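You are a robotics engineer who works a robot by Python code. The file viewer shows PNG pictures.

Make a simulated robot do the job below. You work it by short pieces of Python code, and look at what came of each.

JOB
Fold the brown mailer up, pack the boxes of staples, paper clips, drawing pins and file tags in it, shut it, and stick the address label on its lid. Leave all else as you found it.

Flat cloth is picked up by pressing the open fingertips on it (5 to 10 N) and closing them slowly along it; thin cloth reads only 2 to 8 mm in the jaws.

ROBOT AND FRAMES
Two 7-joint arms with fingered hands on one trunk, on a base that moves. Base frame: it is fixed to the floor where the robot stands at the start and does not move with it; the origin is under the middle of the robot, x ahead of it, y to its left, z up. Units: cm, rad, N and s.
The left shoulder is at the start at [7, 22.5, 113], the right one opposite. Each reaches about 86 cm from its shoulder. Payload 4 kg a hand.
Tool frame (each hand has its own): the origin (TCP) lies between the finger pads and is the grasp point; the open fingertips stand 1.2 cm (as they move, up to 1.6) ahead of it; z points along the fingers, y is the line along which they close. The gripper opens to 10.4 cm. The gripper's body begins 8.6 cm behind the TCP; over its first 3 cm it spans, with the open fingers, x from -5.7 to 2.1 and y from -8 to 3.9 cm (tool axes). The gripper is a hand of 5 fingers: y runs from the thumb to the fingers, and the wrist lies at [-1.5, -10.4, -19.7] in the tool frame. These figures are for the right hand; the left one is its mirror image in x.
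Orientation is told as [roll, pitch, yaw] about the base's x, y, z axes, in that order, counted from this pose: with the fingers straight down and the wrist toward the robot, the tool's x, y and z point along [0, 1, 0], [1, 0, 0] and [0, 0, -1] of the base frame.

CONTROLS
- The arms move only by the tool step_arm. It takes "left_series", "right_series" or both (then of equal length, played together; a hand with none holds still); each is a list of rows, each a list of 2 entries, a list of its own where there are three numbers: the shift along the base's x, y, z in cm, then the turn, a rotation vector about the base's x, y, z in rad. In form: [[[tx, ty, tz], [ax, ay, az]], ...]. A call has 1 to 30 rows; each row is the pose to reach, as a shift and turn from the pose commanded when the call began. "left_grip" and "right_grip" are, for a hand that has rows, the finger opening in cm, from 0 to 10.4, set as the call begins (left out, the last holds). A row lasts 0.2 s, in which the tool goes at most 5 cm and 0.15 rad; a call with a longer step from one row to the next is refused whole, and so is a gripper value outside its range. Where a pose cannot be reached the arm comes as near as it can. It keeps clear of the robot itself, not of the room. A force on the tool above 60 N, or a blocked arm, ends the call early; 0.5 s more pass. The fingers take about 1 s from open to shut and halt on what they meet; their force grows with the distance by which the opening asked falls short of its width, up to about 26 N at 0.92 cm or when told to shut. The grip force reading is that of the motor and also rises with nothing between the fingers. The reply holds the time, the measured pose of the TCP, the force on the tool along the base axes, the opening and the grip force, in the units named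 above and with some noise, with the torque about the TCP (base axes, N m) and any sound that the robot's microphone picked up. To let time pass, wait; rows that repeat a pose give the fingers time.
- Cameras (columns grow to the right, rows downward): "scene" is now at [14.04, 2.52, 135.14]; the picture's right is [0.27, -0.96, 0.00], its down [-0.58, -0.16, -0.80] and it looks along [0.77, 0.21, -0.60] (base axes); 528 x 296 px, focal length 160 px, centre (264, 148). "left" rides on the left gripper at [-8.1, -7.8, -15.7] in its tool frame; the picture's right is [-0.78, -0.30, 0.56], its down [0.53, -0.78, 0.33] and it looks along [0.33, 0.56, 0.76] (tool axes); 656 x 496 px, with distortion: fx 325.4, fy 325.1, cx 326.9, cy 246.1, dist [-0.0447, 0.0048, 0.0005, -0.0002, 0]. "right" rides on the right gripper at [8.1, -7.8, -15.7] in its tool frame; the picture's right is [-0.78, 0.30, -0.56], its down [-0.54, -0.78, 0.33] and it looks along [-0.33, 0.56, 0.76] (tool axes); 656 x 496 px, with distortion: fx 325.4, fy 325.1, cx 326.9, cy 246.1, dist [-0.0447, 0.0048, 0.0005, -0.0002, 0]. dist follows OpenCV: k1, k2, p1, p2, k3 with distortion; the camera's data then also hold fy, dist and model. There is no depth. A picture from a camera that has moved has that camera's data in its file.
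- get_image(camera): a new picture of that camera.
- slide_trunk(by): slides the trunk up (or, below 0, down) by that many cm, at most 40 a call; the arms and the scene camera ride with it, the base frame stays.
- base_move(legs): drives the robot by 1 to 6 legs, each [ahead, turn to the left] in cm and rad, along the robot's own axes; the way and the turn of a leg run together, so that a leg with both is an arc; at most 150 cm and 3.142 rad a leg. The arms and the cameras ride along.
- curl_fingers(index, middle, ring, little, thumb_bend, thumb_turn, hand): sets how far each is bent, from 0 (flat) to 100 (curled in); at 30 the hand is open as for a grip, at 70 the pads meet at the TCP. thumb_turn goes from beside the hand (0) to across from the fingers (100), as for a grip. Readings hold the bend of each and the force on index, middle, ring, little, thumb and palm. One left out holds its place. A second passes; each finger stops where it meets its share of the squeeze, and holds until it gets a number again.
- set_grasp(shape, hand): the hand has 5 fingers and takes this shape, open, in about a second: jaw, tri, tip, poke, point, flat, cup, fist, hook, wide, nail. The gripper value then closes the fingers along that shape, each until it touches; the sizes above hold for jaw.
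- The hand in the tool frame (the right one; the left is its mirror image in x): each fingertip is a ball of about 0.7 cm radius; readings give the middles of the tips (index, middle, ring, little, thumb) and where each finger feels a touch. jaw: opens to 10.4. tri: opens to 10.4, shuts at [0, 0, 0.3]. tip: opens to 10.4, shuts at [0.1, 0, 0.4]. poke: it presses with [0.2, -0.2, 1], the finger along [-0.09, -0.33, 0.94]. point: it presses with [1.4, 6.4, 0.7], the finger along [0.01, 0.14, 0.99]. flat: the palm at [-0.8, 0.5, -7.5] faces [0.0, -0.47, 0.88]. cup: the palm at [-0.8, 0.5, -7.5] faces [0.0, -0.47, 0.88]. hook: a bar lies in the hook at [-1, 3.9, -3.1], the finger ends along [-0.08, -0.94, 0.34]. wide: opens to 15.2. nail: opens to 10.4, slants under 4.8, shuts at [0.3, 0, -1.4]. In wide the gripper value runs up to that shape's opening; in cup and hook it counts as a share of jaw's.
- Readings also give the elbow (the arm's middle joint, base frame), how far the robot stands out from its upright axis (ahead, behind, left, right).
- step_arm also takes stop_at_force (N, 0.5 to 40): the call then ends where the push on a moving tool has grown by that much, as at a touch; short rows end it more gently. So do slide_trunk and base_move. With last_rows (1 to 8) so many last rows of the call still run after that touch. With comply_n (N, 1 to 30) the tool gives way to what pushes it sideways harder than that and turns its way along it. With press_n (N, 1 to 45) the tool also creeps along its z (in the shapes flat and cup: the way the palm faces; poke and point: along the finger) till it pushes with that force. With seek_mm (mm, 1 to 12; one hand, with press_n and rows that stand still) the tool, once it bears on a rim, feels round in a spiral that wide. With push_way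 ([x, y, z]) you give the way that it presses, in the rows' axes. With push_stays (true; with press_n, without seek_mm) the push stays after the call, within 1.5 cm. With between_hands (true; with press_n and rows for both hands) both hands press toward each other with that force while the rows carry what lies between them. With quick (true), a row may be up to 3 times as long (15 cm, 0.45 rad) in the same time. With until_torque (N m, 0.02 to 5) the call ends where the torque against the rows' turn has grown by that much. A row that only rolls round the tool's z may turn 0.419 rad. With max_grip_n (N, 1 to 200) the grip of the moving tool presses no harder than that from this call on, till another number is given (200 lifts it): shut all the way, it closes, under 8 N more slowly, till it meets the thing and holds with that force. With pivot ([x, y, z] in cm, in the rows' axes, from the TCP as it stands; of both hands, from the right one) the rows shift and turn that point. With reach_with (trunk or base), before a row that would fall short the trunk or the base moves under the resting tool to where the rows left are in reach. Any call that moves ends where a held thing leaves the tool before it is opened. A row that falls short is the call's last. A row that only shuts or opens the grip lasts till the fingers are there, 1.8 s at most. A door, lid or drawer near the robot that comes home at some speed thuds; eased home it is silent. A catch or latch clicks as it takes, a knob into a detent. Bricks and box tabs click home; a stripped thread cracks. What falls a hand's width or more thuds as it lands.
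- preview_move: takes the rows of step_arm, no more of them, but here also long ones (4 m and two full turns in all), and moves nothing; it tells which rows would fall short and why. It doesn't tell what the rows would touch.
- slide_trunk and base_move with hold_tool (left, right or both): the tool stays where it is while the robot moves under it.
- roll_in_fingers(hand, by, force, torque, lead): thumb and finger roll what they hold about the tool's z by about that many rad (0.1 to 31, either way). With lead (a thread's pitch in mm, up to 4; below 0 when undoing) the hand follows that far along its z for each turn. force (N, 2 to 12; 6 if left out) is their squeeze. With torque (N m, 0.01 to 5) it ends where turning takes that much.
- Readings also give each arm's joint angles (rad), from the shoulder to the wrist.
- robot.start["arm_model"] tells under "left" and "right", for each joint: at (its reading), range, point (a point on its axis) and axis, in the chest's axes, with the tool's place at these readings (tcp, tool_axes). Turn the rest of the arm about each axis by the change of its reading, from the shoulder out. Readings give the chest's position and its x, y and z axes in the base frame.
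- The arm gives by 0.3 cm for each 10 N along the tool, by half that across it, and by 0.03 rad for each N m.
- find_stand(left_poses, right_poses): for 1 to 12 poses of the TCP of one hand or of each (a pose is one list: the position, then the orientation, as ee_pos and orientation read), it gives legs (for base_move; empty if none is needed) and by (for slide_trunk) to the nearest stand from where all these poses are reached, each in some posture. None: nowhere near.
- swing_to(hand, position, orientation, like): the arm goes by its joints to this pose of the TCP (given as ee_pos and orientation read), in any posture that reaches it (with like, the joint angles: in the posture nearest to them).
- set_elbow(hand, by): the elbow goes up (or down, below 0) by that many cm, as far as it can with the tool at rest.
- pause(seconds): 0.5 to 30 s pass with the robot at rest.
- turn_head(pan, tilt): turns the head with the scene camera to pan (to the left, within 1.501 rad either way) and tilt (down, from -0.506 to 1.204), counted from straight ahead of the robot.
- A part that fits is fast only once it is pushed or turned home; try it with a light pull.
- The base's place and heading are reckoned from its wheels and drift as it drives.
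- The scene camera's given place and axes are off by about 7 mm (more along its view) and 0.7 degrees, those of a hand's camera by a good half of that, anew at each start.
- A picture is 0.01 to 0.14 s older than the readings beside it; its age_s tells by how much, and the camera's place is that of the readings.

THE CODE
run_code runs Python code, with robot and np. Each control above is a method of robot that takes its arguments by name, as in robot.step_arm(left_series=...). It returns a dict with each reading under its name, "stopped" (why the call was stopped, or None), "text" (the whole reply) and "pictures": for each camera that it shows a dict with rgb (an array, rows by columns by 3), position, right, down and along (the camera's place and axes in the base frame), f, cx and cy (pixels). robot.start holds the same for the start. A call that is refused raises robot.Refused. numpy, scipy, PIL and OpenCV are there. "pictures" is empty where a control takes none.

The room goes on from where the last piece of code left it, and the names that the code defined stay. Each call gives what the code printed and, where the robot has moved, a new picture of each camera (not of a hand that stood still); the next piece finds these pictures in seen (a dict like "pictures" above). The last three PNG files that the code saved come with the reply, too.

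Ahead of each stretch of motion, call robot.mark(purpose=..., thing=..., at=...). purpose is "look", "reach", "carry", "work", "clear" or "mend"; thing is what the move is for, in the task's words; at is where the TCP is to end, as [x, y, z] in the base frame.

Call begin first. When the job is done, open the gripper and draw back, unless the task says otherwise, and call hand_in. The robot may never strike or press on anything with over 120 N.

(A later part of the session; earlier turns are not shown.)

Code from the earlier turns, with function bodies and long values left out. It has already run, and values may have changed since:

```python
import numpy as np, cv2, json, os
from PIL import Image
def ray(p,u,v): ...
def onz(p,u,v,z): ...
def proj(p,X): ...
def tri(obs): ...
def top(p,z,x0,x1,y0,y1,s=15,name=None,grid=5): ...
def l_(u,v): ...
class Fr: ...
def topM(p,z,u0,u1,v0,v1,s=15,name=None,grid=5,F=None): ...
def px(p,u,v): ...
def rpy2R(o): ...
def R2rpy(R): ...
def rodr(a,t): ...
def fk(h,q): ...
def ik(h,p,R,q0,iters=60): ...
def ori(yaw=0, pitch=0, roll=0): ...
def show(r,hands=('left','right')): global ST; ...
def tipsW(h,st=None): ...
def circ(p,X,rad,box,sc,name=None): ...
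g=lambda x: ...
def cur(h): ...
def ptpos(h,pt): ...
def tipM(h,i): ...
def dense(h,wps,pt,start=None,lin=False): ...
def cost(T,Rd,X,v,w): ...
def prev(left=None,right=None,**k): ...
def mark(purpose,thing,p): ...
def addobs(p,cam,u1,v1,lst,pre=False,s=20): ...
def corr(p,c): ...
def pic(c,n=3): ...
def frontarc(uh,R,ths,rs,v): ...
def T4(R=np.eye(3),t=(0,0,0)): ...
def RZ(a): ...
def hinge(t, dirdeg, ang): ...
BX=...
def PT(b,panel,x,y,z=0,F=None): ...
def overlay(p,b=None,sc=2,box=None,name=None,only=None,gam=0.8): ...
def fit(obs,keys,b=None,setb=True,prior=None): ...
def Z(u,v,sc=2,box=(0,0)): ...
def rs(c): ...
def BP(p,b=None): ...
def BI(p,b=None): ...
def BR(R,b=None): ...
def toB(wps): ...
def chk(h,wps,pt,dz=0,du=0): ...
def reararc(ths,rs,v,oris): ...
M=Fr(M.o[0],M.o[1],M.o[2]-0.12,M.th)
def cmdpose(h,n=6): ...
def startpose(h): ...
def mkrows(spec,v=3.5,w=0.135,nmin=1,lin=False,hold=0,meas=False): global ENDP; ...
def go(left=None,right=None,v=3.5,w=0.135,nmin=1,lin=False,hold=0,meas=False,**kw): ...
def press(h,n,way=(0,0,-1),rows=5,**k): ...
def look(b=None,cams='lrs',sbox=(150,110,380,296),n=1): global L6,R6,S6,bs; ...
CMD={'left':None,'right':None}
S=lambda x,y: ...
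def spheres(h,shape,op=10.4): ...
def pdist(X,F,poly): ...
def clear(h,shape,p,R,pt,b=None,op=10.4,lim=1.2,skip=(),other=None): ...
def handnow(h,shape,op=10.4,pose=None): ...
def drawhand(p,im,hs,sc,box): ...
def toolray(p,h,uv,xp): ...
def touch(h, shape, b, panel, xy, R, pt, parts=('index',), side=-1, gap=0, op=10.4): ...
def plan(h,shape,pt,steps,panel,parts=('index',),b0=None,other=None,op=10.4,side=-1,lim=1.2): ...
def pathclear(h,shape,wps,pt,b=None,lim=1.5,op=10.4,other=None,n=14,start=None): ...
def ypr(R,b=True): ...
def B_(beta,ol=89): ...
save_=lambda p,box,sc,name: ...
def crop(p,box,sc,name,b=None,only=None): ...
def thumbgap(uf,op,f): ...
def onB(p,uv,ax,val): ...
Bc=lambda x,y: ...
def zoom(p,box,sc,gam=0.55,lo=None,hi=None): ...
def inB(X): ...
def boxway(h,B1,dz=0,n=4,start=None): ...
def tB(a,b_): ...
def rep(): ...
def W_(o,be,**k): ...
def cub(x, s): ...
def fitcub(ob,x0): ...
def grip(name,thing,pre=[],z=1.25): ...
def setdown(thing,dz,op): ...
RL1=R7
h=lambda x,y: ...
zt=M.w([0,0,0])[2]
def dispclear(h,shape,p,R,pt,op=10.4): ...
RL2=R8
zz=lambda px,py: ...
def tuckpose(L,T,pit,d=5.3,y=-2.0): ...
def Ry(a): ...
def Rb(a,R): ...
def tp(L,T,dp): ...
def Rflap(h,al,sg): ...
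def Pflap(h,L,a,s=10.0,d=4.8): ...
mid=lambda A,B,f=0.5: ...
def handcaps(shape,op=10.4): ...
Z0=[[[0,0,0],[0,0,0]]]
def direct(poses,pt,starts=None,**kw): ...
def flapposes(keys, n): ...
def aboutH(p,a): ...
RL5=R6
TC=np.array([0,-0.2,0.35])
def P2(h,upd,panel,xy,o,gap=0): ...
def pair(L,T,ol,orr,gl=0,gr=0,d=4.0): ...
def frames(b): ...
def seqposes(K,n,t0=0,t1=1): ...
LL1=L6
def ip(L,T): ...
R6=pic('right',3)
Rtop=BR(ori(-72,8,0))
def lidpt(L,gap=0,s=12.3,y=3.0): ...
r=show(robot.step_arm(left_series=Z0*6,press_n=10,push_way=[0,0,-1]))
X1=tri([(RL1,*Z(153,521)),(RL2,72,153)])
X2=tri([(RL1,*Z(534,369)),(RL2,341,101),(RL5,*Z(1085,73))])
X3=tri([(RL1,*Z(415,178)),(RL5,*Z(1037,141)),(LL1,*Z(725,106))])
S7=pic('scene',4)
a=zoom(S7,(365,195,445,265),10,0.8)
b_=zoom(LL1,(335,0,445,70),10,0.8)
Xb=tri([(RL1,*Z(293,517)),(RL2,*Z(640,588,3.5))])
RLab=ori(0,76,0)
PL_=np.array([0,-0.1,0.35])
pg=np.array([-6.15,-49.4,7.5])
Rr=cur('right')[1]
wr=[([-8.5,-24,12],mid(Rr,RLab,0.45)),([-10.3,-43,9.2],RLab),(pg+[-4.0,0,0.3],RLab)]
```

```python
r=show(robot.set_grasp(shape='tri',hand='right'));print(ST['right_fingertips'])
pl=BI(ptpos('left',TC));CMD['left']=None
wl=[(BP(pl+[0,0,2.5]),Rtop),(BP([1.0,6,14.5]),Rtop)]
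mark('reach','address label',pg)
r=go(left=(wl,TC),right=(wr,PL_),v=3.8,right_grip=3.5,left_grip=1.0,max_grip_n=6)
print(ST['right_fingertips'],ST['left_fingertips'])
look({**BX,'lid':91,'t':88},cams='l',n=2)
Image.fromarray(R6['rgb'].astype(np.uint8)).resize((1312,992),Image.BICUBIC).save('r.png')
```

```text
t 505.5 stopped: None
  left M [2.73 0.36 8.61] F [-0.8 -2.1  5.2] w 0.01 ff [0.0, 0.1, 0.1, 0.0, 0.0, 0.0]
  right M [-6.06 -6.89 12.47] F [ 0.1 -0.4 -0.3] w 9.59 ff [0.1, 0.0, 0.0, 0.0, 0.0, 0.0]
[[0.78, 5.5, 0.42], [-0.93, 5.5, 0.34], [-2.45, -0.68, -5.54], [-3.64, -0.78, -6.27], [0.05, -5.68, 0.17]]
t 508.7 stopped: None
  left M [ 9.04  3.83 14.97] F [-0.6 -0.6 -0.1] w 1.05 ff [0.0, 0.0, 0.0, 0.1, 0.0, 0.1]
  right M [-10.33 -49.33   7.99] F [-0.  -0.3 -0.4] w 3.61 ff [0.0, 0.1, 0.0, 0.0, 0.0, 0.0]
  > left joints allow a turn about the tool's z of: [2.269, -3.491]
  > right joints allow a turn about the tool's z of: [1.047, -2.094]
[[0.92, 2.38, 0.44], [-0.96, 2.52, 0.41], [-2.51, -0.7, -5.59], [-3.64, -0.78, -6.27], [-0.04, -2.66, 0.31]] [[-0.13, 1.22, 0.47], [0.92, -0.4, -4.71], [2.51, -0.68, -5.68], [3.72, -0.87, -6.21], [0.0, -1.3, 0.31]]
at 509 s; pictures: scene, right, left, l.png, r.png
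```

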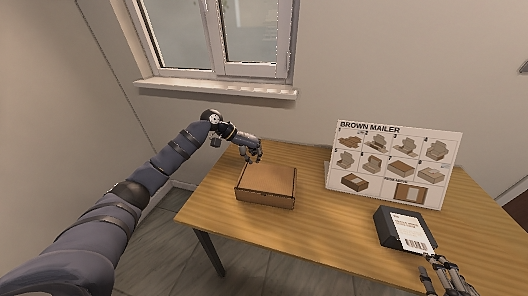

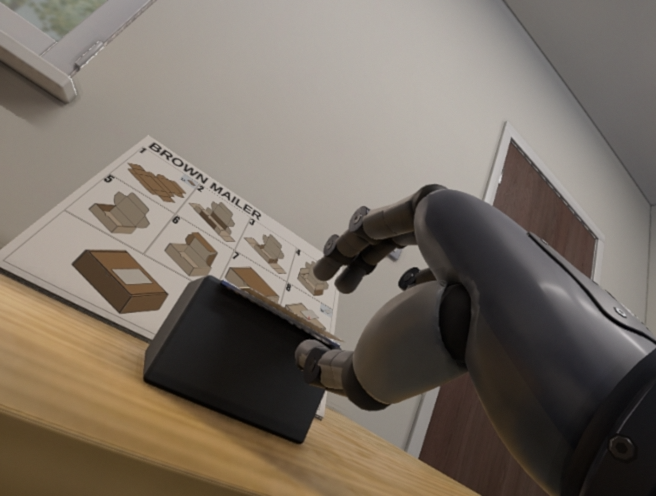

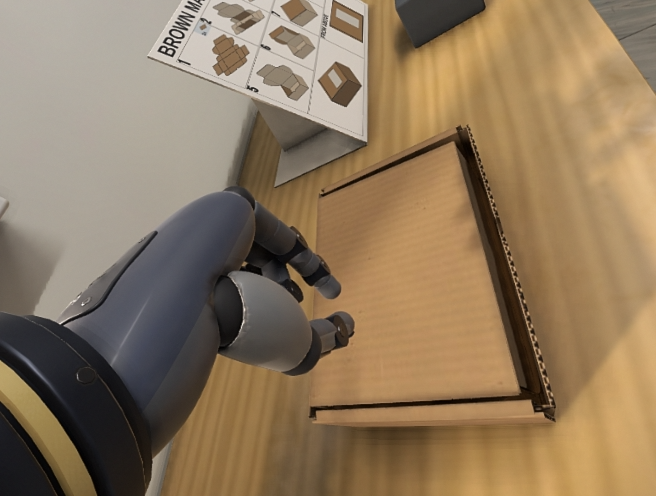

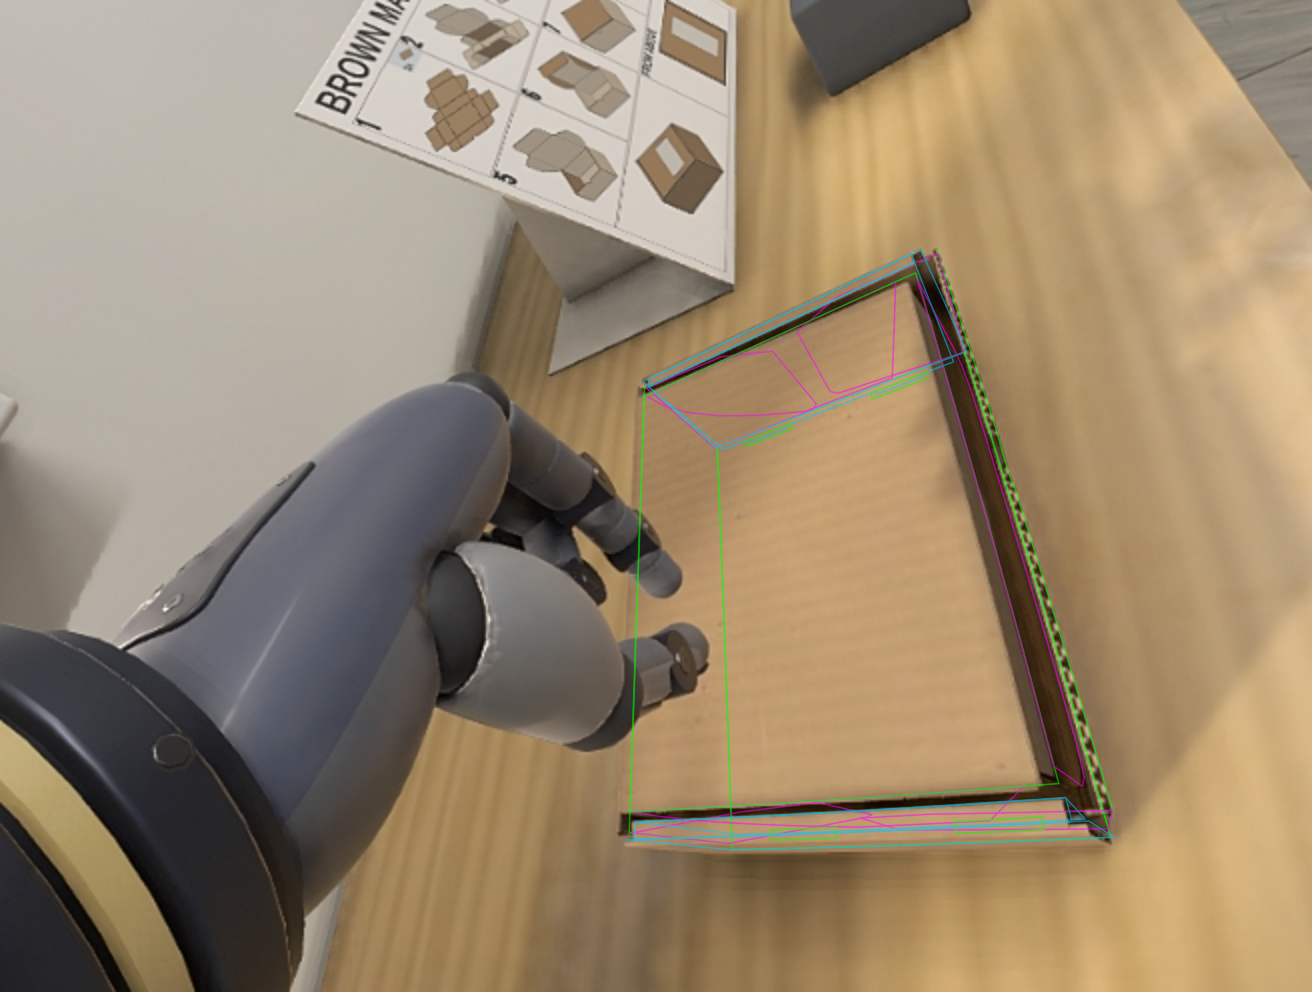

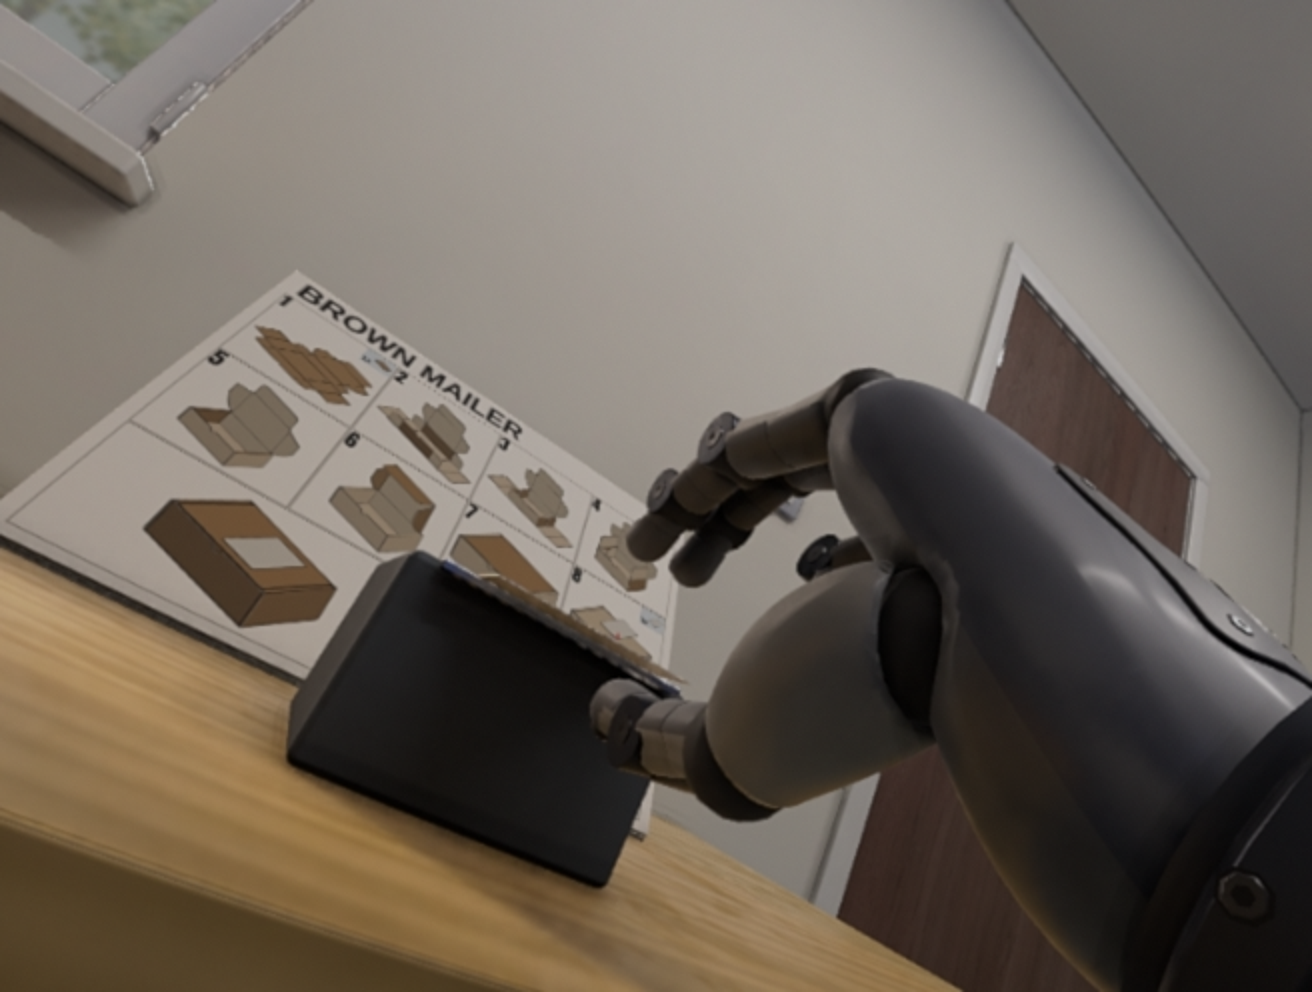

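```python
import inspect
BX['lid']=91.5;BX['t']=88
look(BX,'lrs',n=3)
from PIL import Image
Image.fromarray(R6['rgb']).resize((1312,992),Image.LANCZOS).save('r.png')
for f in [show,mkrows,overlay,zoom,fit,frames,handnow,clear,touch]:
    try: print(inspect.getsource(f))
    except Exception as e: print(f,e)
print({k:v for k,v in ST.items() if k not in('text','pictures')})
```

```text
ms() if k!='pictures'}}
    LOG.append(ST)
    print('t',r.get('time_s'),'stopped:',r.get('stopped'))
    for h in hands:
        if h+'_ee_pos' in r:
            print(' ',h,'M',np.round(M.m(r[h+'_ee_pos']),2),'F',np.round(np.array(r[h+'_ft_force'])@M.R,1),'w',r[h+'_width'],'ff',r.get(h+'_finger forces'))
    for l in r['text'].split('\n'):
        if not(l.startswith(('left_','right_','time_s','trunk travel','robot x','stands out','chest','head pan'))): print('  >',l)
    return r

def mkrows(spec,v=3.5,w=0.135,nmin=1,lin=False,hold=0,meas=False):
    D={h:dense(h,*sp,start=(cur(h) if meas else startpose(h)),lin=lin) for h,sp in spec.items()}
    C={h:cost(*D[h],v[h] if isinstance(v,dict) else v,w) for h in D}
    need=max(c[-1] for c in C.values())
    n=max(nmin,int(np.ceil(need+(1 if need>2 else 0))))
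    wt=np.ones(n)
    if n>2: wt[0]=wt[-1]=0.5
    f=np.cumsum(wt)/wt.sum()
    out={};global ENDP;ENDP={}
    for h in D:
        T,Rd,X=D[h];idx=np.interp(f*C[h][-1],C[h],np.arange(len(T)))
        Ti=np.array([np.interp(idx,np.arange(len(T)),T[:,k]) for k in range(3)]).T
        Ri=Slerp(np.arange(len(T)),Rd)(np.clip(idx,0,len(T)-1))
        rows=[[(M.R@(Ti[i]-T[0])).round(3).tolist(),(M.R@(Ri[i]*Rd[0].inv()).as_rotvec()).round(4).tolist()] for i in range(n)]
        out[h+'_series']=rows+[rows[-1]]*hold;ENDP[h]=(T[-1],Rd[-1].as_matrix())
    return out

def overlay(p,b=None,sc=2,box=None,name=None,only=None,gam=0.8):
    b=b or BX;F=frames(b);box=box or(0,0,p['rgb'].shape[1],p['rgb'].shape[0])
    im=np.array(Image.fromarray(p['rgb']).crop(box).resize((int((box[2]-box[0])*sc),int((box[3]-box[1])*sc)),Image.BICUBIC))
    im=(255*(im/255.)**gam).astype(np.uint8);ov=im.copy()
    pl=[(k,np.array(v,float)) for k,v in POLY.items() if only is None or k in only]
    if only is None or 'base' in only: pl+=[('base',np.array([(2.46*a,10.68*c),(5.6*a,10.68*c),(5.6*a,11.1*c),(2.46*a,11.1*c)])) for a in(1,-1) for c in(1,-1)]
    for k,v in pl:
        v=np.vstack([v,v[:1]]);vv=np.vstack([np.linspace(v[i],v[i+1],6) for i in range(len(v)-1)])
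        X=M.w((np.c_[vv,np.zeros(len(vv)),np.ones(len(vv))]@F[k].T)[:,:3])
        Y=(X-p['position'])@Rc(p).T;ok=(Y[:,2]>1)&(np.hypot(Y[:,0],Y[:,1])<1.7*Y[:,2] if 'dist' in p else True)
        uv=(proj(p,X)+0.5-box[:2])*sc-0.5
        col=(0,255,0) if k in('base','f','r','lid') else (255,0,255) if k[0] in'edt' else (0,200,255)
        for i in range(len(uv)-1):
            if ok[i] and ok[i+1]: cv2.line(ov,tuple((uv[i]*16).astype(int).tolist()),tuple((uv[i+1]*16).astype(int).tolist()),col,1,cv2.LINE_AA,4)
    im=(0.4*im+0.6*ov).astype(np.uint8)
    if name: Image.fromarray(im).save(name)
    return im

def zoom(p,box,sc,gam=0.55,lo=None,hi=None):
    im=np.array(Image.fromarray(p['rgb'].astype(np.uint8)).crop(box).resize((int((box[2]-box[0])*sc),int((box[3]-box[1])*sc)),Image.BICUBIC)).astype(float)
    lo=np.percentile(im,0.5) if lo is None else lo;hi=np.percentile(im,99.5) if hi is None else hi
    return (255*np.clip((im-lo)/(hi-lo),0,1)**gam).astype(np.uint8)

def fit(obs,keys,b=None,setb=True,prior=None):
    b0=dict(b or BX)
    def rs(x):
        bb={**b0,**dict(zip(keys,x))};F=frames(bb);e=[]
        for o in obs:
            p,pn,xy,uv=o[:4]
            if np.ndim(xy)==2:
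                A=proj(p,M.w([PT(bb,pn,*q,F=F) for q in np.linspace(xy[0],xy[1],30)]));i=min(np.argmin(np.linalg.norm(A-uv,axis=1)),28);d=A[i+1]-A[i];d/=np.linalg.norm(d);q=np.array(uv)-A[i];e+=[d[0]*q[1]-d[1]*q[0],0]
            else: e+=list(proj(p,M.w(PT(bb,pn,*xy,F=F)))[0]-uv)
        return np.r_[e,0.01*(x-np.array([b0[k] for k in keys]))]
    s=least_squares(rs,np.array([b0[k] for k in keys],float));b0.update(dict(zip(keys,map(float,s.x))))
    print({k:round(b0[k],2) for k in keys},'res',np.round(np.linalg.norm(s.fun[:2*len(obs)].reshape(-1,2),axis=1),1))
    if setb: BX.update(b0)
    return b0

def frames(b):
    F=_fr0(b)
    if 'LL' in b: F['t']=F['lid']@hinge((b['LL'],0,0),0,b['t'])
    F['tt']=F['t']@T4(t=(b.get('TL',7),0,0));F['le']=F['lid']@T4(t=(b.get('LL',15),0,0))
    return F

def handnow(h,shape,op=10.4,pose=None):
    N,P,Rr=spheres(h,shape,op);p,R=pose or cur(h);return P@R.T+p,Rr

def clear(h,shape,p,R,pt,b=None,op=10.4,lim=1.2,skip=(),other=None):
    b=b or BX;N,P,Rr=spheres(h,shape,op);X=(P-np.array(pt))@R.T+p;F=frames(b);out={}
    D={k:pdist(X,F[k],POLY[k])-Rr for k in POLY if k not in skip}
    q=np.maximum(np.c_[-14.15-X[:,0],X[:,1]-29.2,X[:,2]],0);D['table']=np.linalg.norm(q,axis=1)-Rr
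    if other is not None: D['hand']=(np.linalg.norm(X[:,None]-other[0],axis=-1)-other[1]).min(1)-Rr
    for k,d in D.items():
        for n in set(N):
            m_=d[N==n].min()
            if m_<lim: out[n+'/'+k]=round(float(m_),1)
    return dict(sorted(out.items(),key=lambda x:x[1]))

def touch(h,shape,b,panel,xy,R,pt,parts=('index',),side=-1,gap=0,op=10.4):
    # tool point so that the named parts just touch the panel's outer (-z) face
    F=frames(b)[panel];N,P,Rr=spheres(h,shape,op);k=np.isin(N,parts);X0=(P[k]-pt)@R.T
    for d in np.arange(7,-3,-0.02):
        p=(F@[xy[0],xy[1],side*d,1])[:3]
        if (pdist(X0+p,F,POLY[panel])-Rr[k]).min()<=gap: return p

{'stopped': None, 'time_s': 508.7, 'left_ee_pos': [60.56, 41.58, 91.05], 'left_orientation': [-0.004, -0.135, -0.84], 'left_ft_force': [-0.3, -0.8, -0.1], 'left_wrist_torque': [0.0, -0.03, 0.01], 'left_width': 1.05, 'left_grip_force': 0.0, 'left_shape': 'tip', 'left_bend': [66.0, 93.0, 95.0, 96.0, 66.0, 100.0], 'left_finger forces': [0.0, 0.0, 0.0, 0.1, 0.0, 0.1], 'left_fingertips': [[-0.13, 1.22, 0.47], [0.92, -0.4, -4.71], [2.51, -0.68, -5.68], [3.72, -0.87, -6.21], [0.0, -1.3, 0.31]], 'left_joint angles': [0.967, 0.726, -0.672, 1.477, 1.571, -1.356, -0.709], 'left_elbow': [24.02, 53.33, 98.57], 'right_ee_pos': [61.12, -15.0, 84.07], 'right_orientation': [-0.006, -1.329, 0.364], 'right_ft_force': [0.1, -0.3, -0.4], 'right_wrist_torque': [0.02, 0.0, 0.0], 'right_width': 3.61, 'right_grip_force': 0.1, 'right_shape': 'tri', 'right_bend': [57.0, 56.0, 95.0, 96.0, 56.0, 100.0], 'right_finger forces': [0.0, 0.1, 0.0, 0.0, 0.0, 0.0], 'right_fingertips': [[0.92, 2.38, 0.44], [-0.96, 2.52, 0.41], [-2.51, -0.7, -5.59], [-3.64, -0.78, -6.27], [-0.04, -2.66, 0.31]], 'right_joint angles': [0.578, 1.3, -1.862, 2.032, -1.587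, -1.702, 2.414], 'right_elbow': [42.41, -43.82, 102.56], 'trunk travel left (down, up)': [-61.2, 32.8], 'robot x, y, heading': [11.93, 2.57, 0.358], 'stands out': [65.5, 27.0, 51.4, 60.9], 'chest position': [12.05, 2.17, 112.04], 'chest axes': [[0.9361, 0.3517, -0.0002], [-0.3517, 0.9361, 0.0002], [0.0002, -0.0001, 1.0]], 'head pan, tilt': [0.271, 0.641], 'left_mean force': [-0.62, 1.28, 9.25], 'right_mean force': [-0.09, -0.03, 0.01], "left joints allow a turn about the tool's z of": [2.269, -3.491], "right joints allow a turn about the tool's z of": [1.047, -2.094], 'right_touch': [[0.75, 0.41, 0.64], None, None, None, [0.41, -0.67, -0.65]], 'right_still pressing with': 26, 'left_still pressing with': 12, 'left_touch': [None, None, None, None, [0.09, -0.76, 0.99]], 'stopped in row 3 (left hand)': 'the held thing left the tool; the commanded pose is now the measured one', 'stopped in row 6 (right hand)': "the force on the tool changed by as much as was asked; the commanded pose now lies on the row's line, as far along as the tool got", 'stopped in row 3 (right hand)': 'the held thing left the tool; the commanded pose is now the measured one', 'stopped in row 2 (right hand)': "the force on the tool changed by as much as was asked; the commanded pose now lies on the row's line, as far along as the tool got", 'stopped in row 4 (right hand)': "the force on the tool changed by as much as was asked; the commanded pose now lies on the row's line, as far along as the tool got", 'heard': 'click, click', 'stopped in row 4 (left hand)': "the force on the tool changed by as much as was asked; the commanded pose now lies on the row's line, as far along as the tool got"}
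at 509 s; pictures: l.png, s.png, r.png
```

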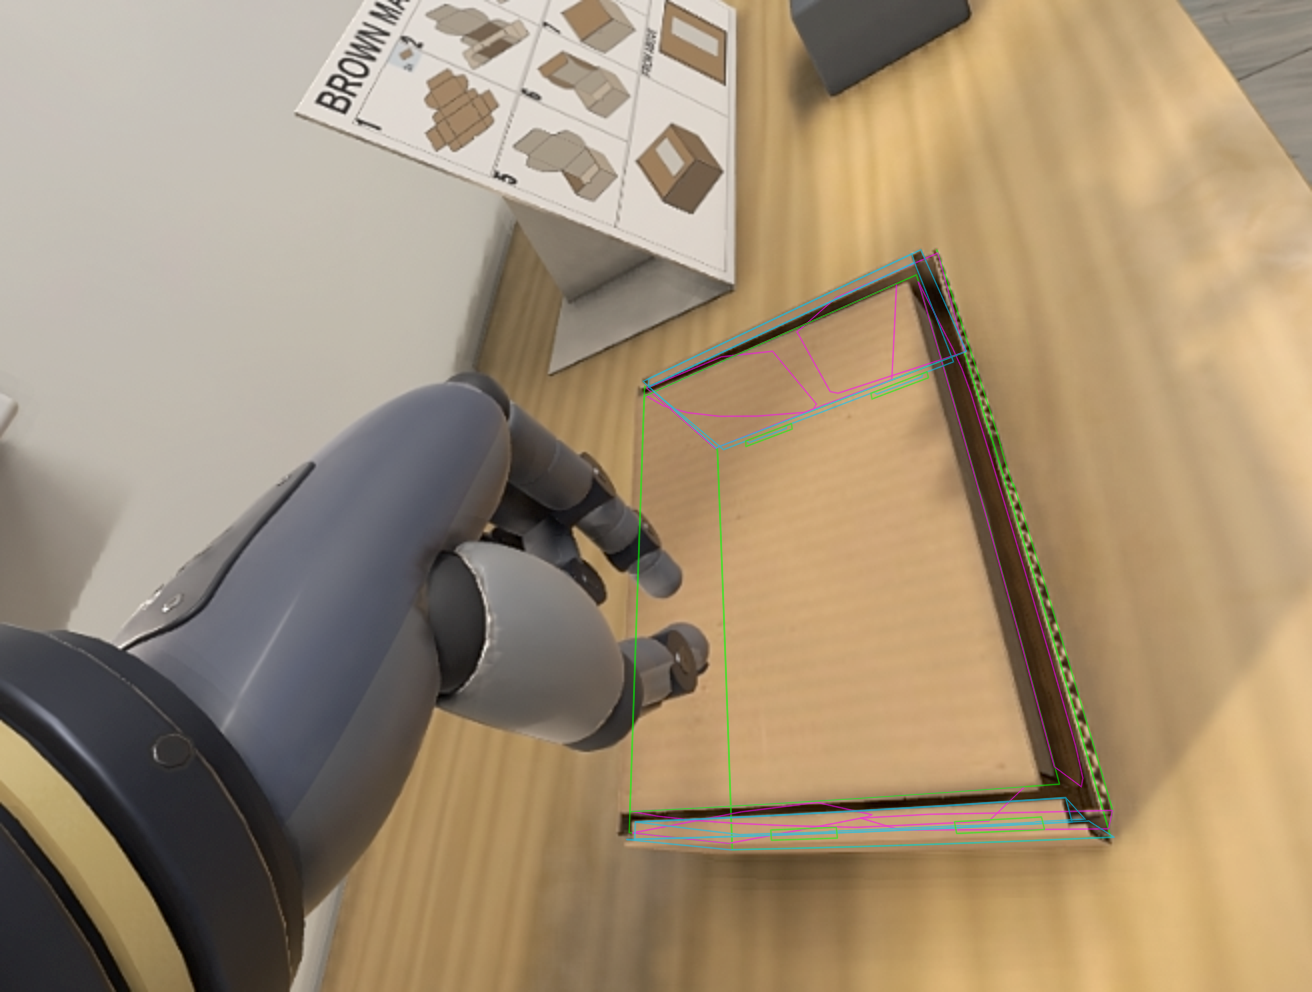

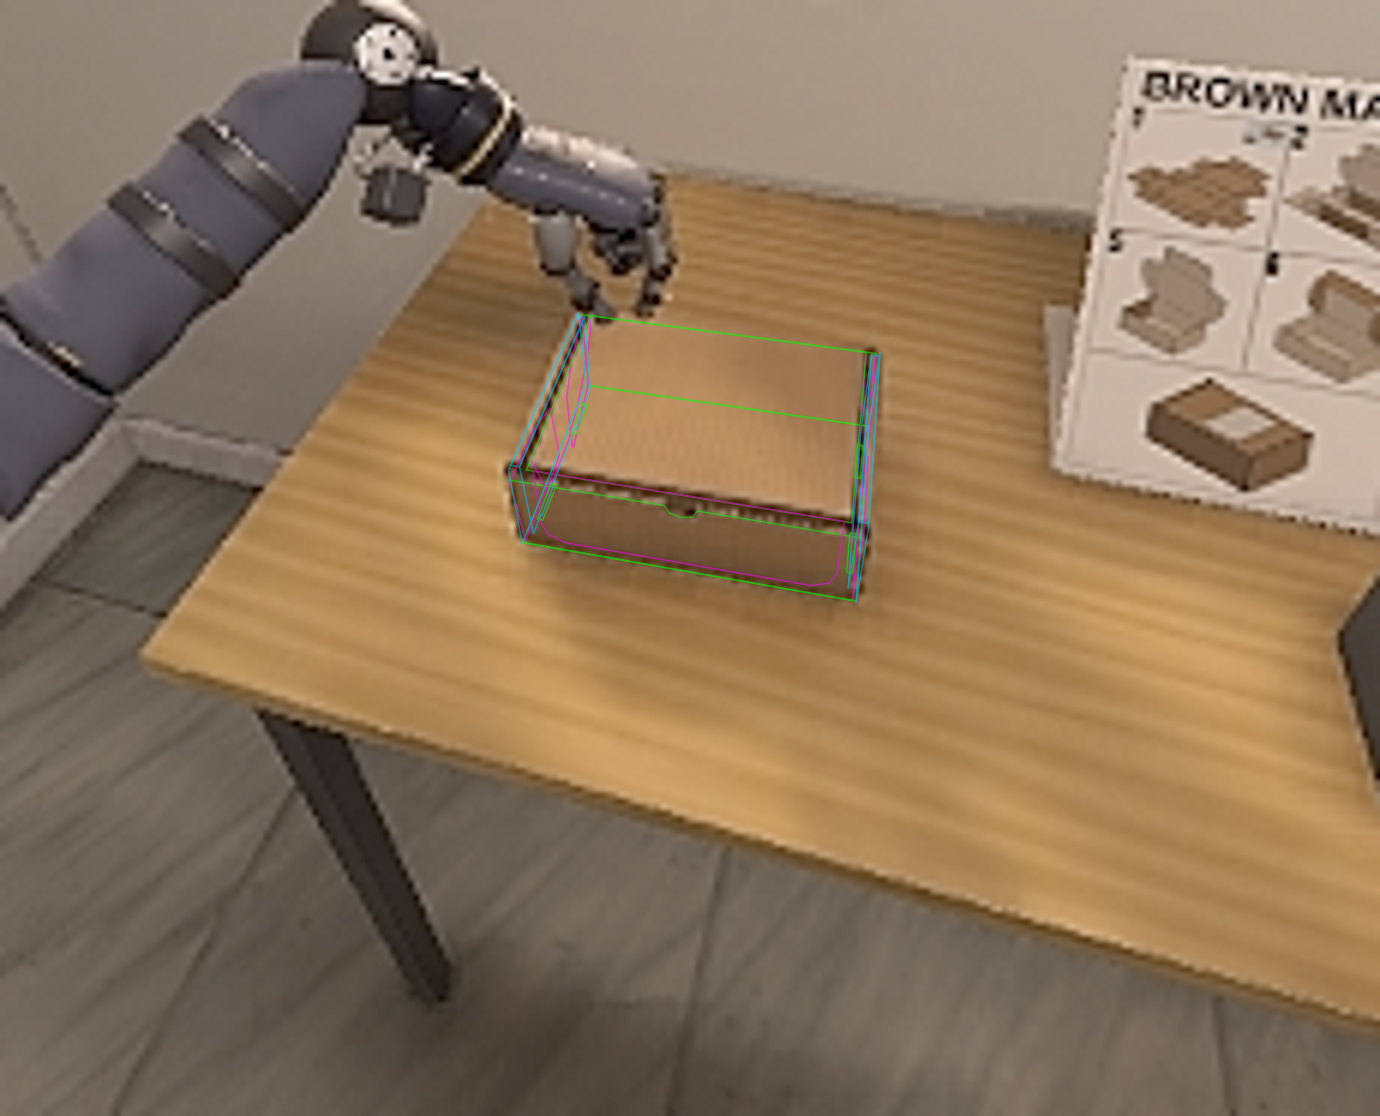

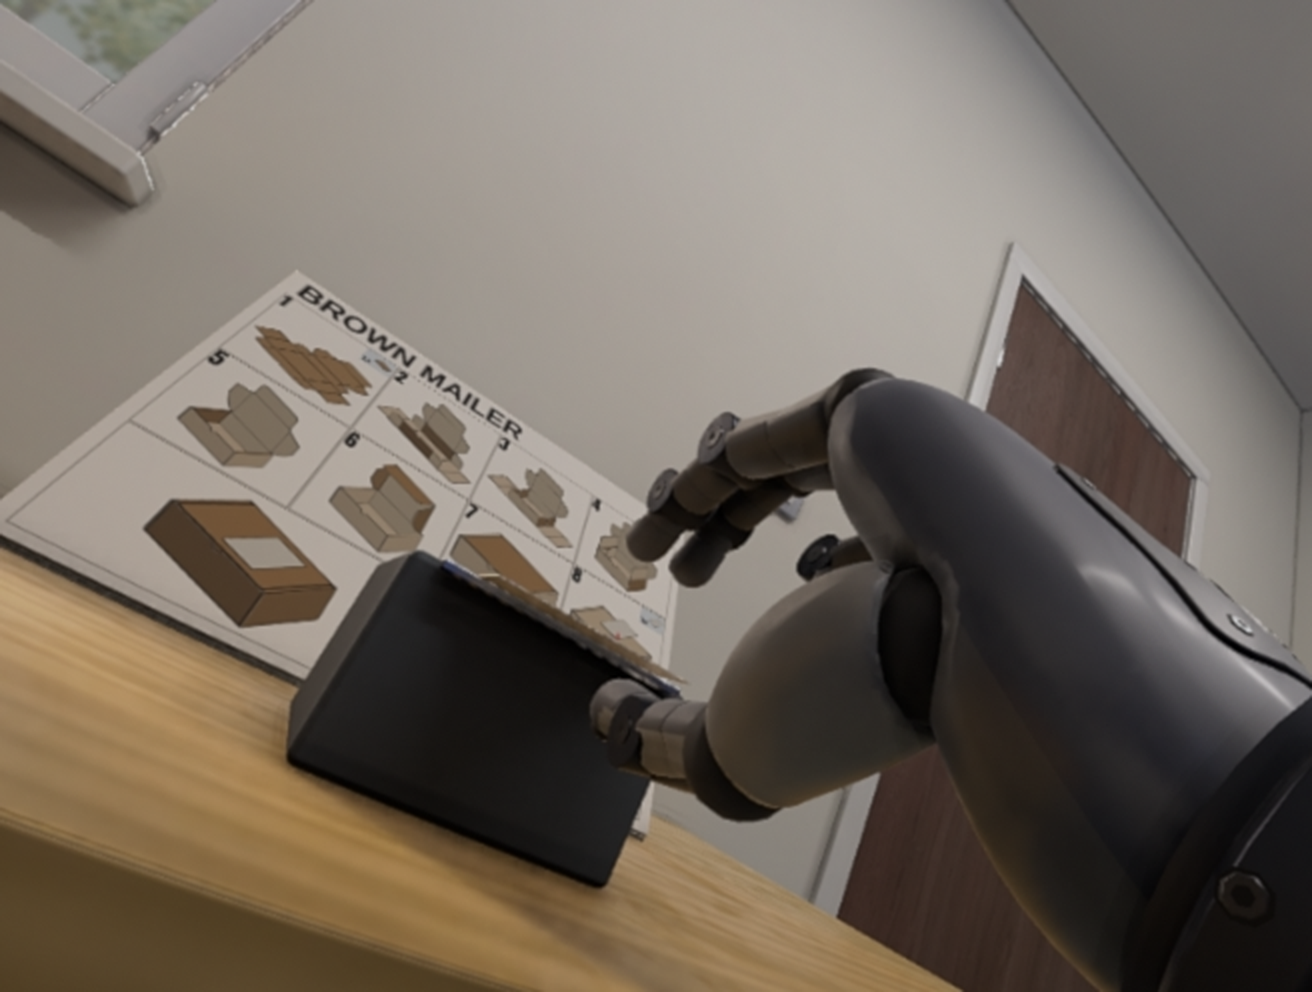

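```python
pg=np.array([-6.15,-49.4,7.5])
mark('reach','address label',pg)
r=go(right=([(pg,RLab)],PL_),v=1.6,right_grip=2.4,stop_at_force=3)
R7=pic('right',3)
im=zoom(R7,(190,220,400,400),6);Image.fromarray(im).save('r.png')
print(ST['right_fingertips'],ptpos('right',PL_))
p,R=cur('right');print(np.array(ST['right_fingertips'])@R.T+p)
```

```text
t 510.7 stopped: None
  left M [ 9.04  3.83 14.97] F [ 0.2 -0.7 -0.1] w 1.05 ff [0.1, 0.0, 0.0, 0.0, 0.1, 0.1]
  right M [ -6.65 -49.39   7.66] F [-0.  -0.1  0.5] w 2.46 ff [0.1, 0.1, 0.0, 0.0, 0.0, 0.0]
  > right joints allow a turn about the tool's z of: [1.047, -2.094]
[[0.87, 1.88, 0.38], [-0.91, 1.84, 0.41], [-2.52, -0.74, -5.49], [-3.64, -0.78, -6.27], [-0.01, -2.0, 0.29]] [ -6.336 -49.389   7.48 ]
[[ -5.831 -48.515   9.393]
 [ -5.815 -50.296   9.351]
 [-12.164 -51.896   8.262]
 [-12.933 -53.014   8.413]
 [ -6.849 -49.402   5.65 ]]
at 511 s; pictures: scene, right, r.png
```

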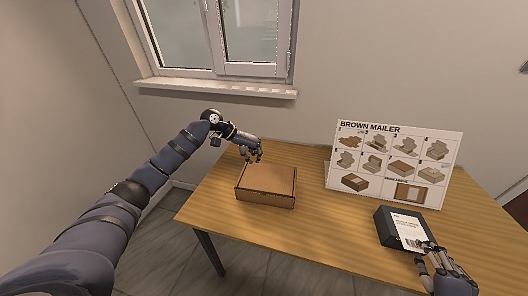

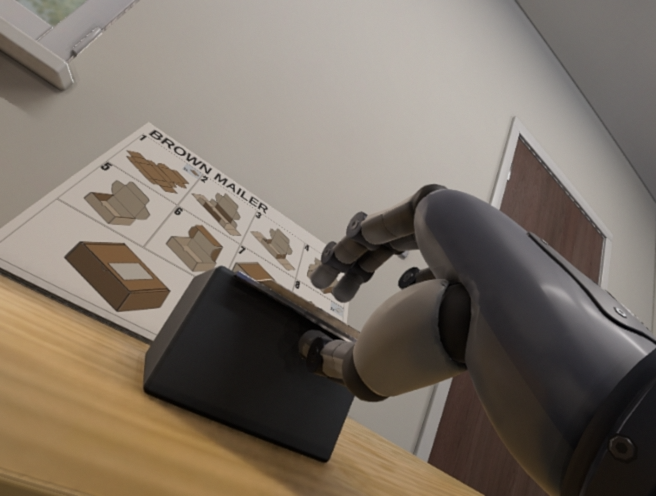

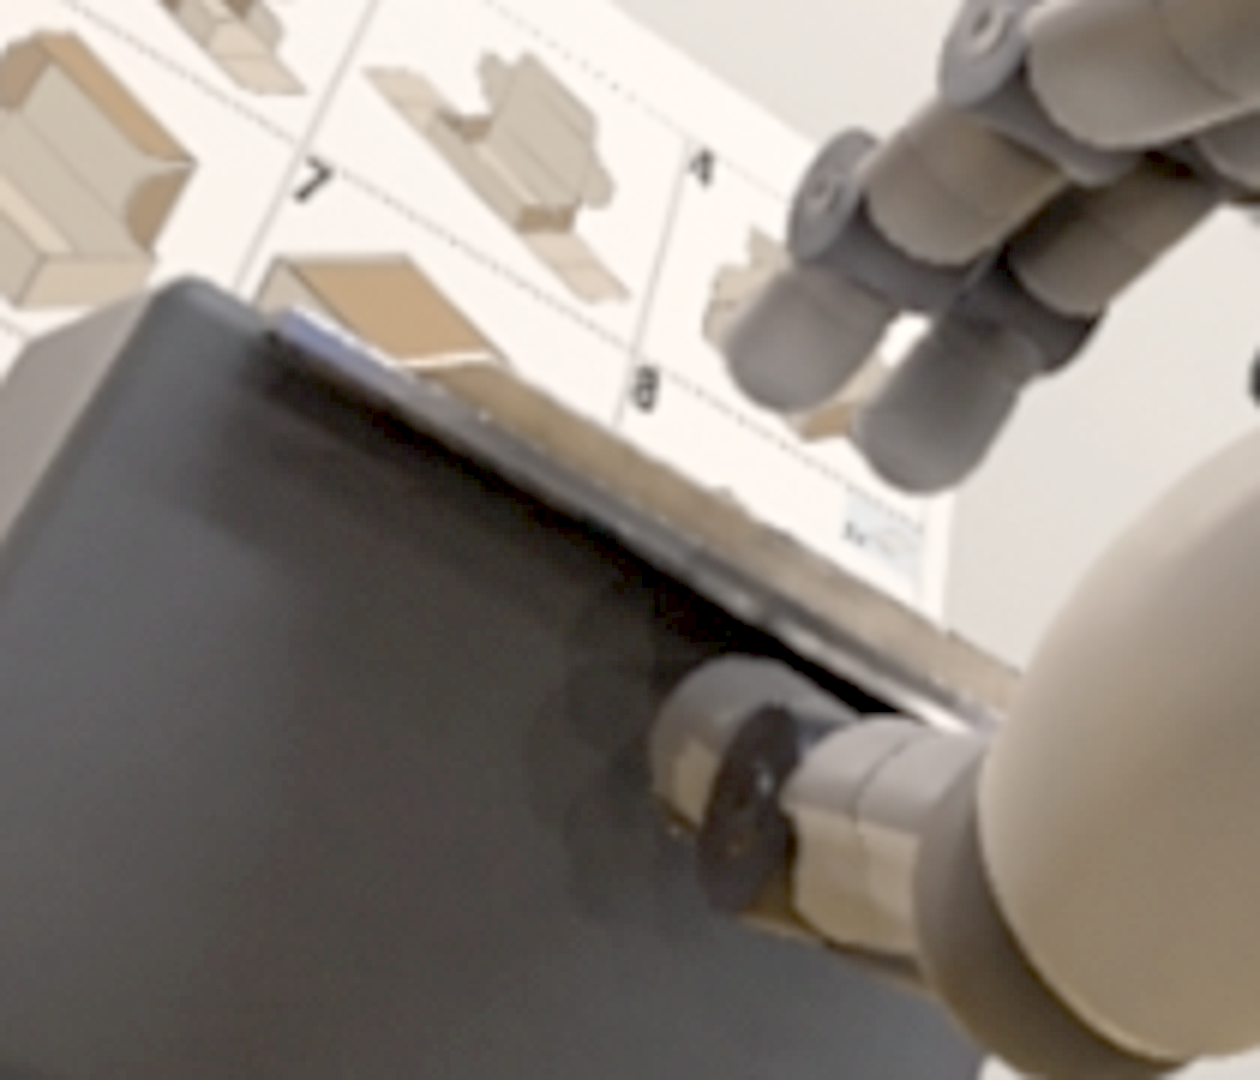

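```python
def drawpoly(p,polys,box,sc,name,gam=0.55):
    im=zoom(p,box,sc,gam).copy()
    for col,P in polys:
        P=np.array(P,float);vv=np.vstack([np.linspace(P[i],P[i+1],8) for i in range(len(P)-1)])
        uv=(proj(p,M.w(vv))+0.5-box[:2])*sc-0.5
        for i in range(len(uv)-1): cv2.line(im,tuple((uv[i]*16).astype(int).tolist()),tuple((uv[i+1]*16).astype(int).tolist()),col,1,cv2.LINE_AA,4)
    Image.fromarray(im).save(name)
LAB=[(-7.4,-45.55,7.5),(-7.4,-53.2,7.5),(3.9,-53.2,7.5),(3.9,-45.55,7.5),(-7.4,-45.55,7.5)]
drawpoly(R7,[((255,0,0),LAB)],(210,230,400,380),6,'r.png')
S7=pic('scene',4)
drawpoly(S7,[((255,0,0),LAB)],(360,195,470,285),10,'s.png',gam=1)
print(M.m(R7['position']))
```

```text
[-23.17  -41.681   4.084]
at 511 s; pictures: r.png, s.png
```

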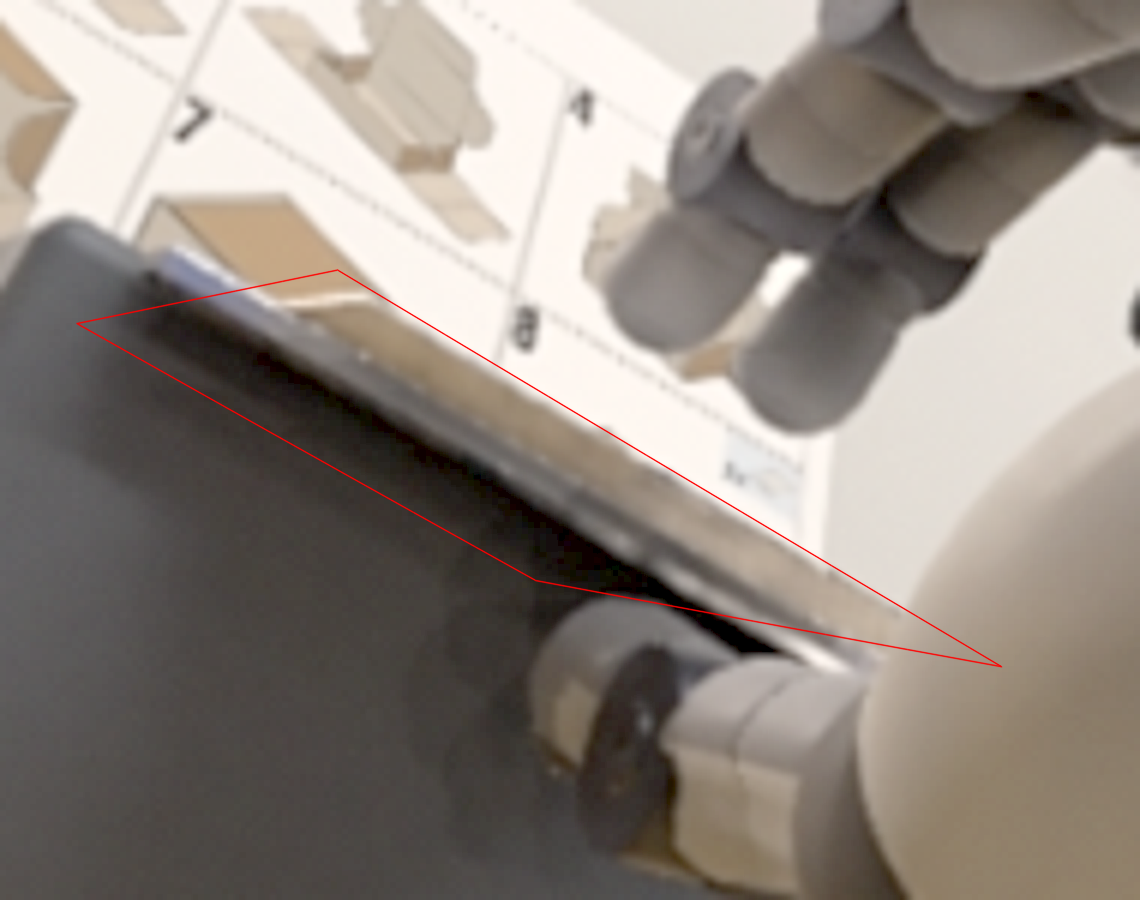

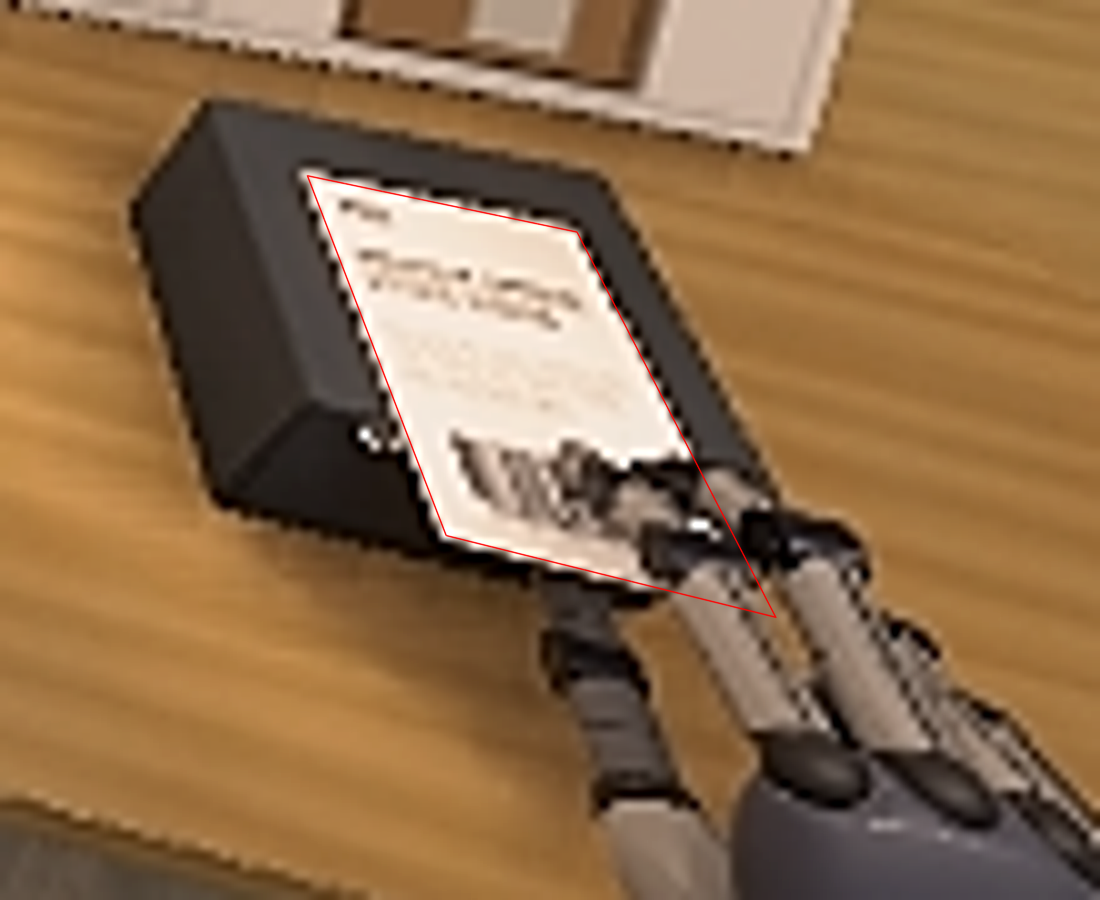

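```python
pg2=np.array([-6.0,-49.5,7.5])
mark('reach','address label',pg2)
r=go(right=([(pg2,RLab)],PL_),v=1.0,hold=4,meas=True,right_grip=0,max_grip_n=6)
R7=pic('right',3)
drawpoly(R7,[((255,0,0),LAB)],(210,230,400,380),6,'r.png')
print(ST['right_fingertips'],ptpos('right',PL_),ST['right_grip_force'],r.get('right_touch'))
p,R=cur('right');print(np.array(ST['right_fingertips'])@R.T+p)
```

```text
t 512.2 stopped: None
  left M [ 9.02  3.83 14.99] F [ 0.2 -0.3 -1.1] w 1.05 ff [0.0, 0.1, 0.0, 0.1, 0.0, 0.0]
  right M [ -6.27 -49.53   7.76] F [1.  0.4 1.1] w 0.01 ff [1.5, 1.2, 0.1, 0.0, 0.9, 0.0]
  > right joints allow a turn about the tool's z of: [1.047, -3.316]
[[0.84, 0.5, 0.33], [-0.82, 0.5, 0.38], [-2.52, -0.74, -5.49], [-3.64, -0.78, -6.27], [0.02, -0.91, 0.36]] [ -5.952 -49.531   7.58 ] 6.0 [[0.87, -0.01, 0.63], [-0.83, 0.03, 0.65], None, None, [0.0, -0.21, 0.19]]
[[ -5.826 -48.695   8.172]
 [ -5.779 -50.355   8.15 ]
 [-11.777 -52.05    8.346]
 [-12.545 -53.17    8.488]
 [ -6.137 -49.506   6.791]]
at 512 s; pictures: scene, right, r.png
```

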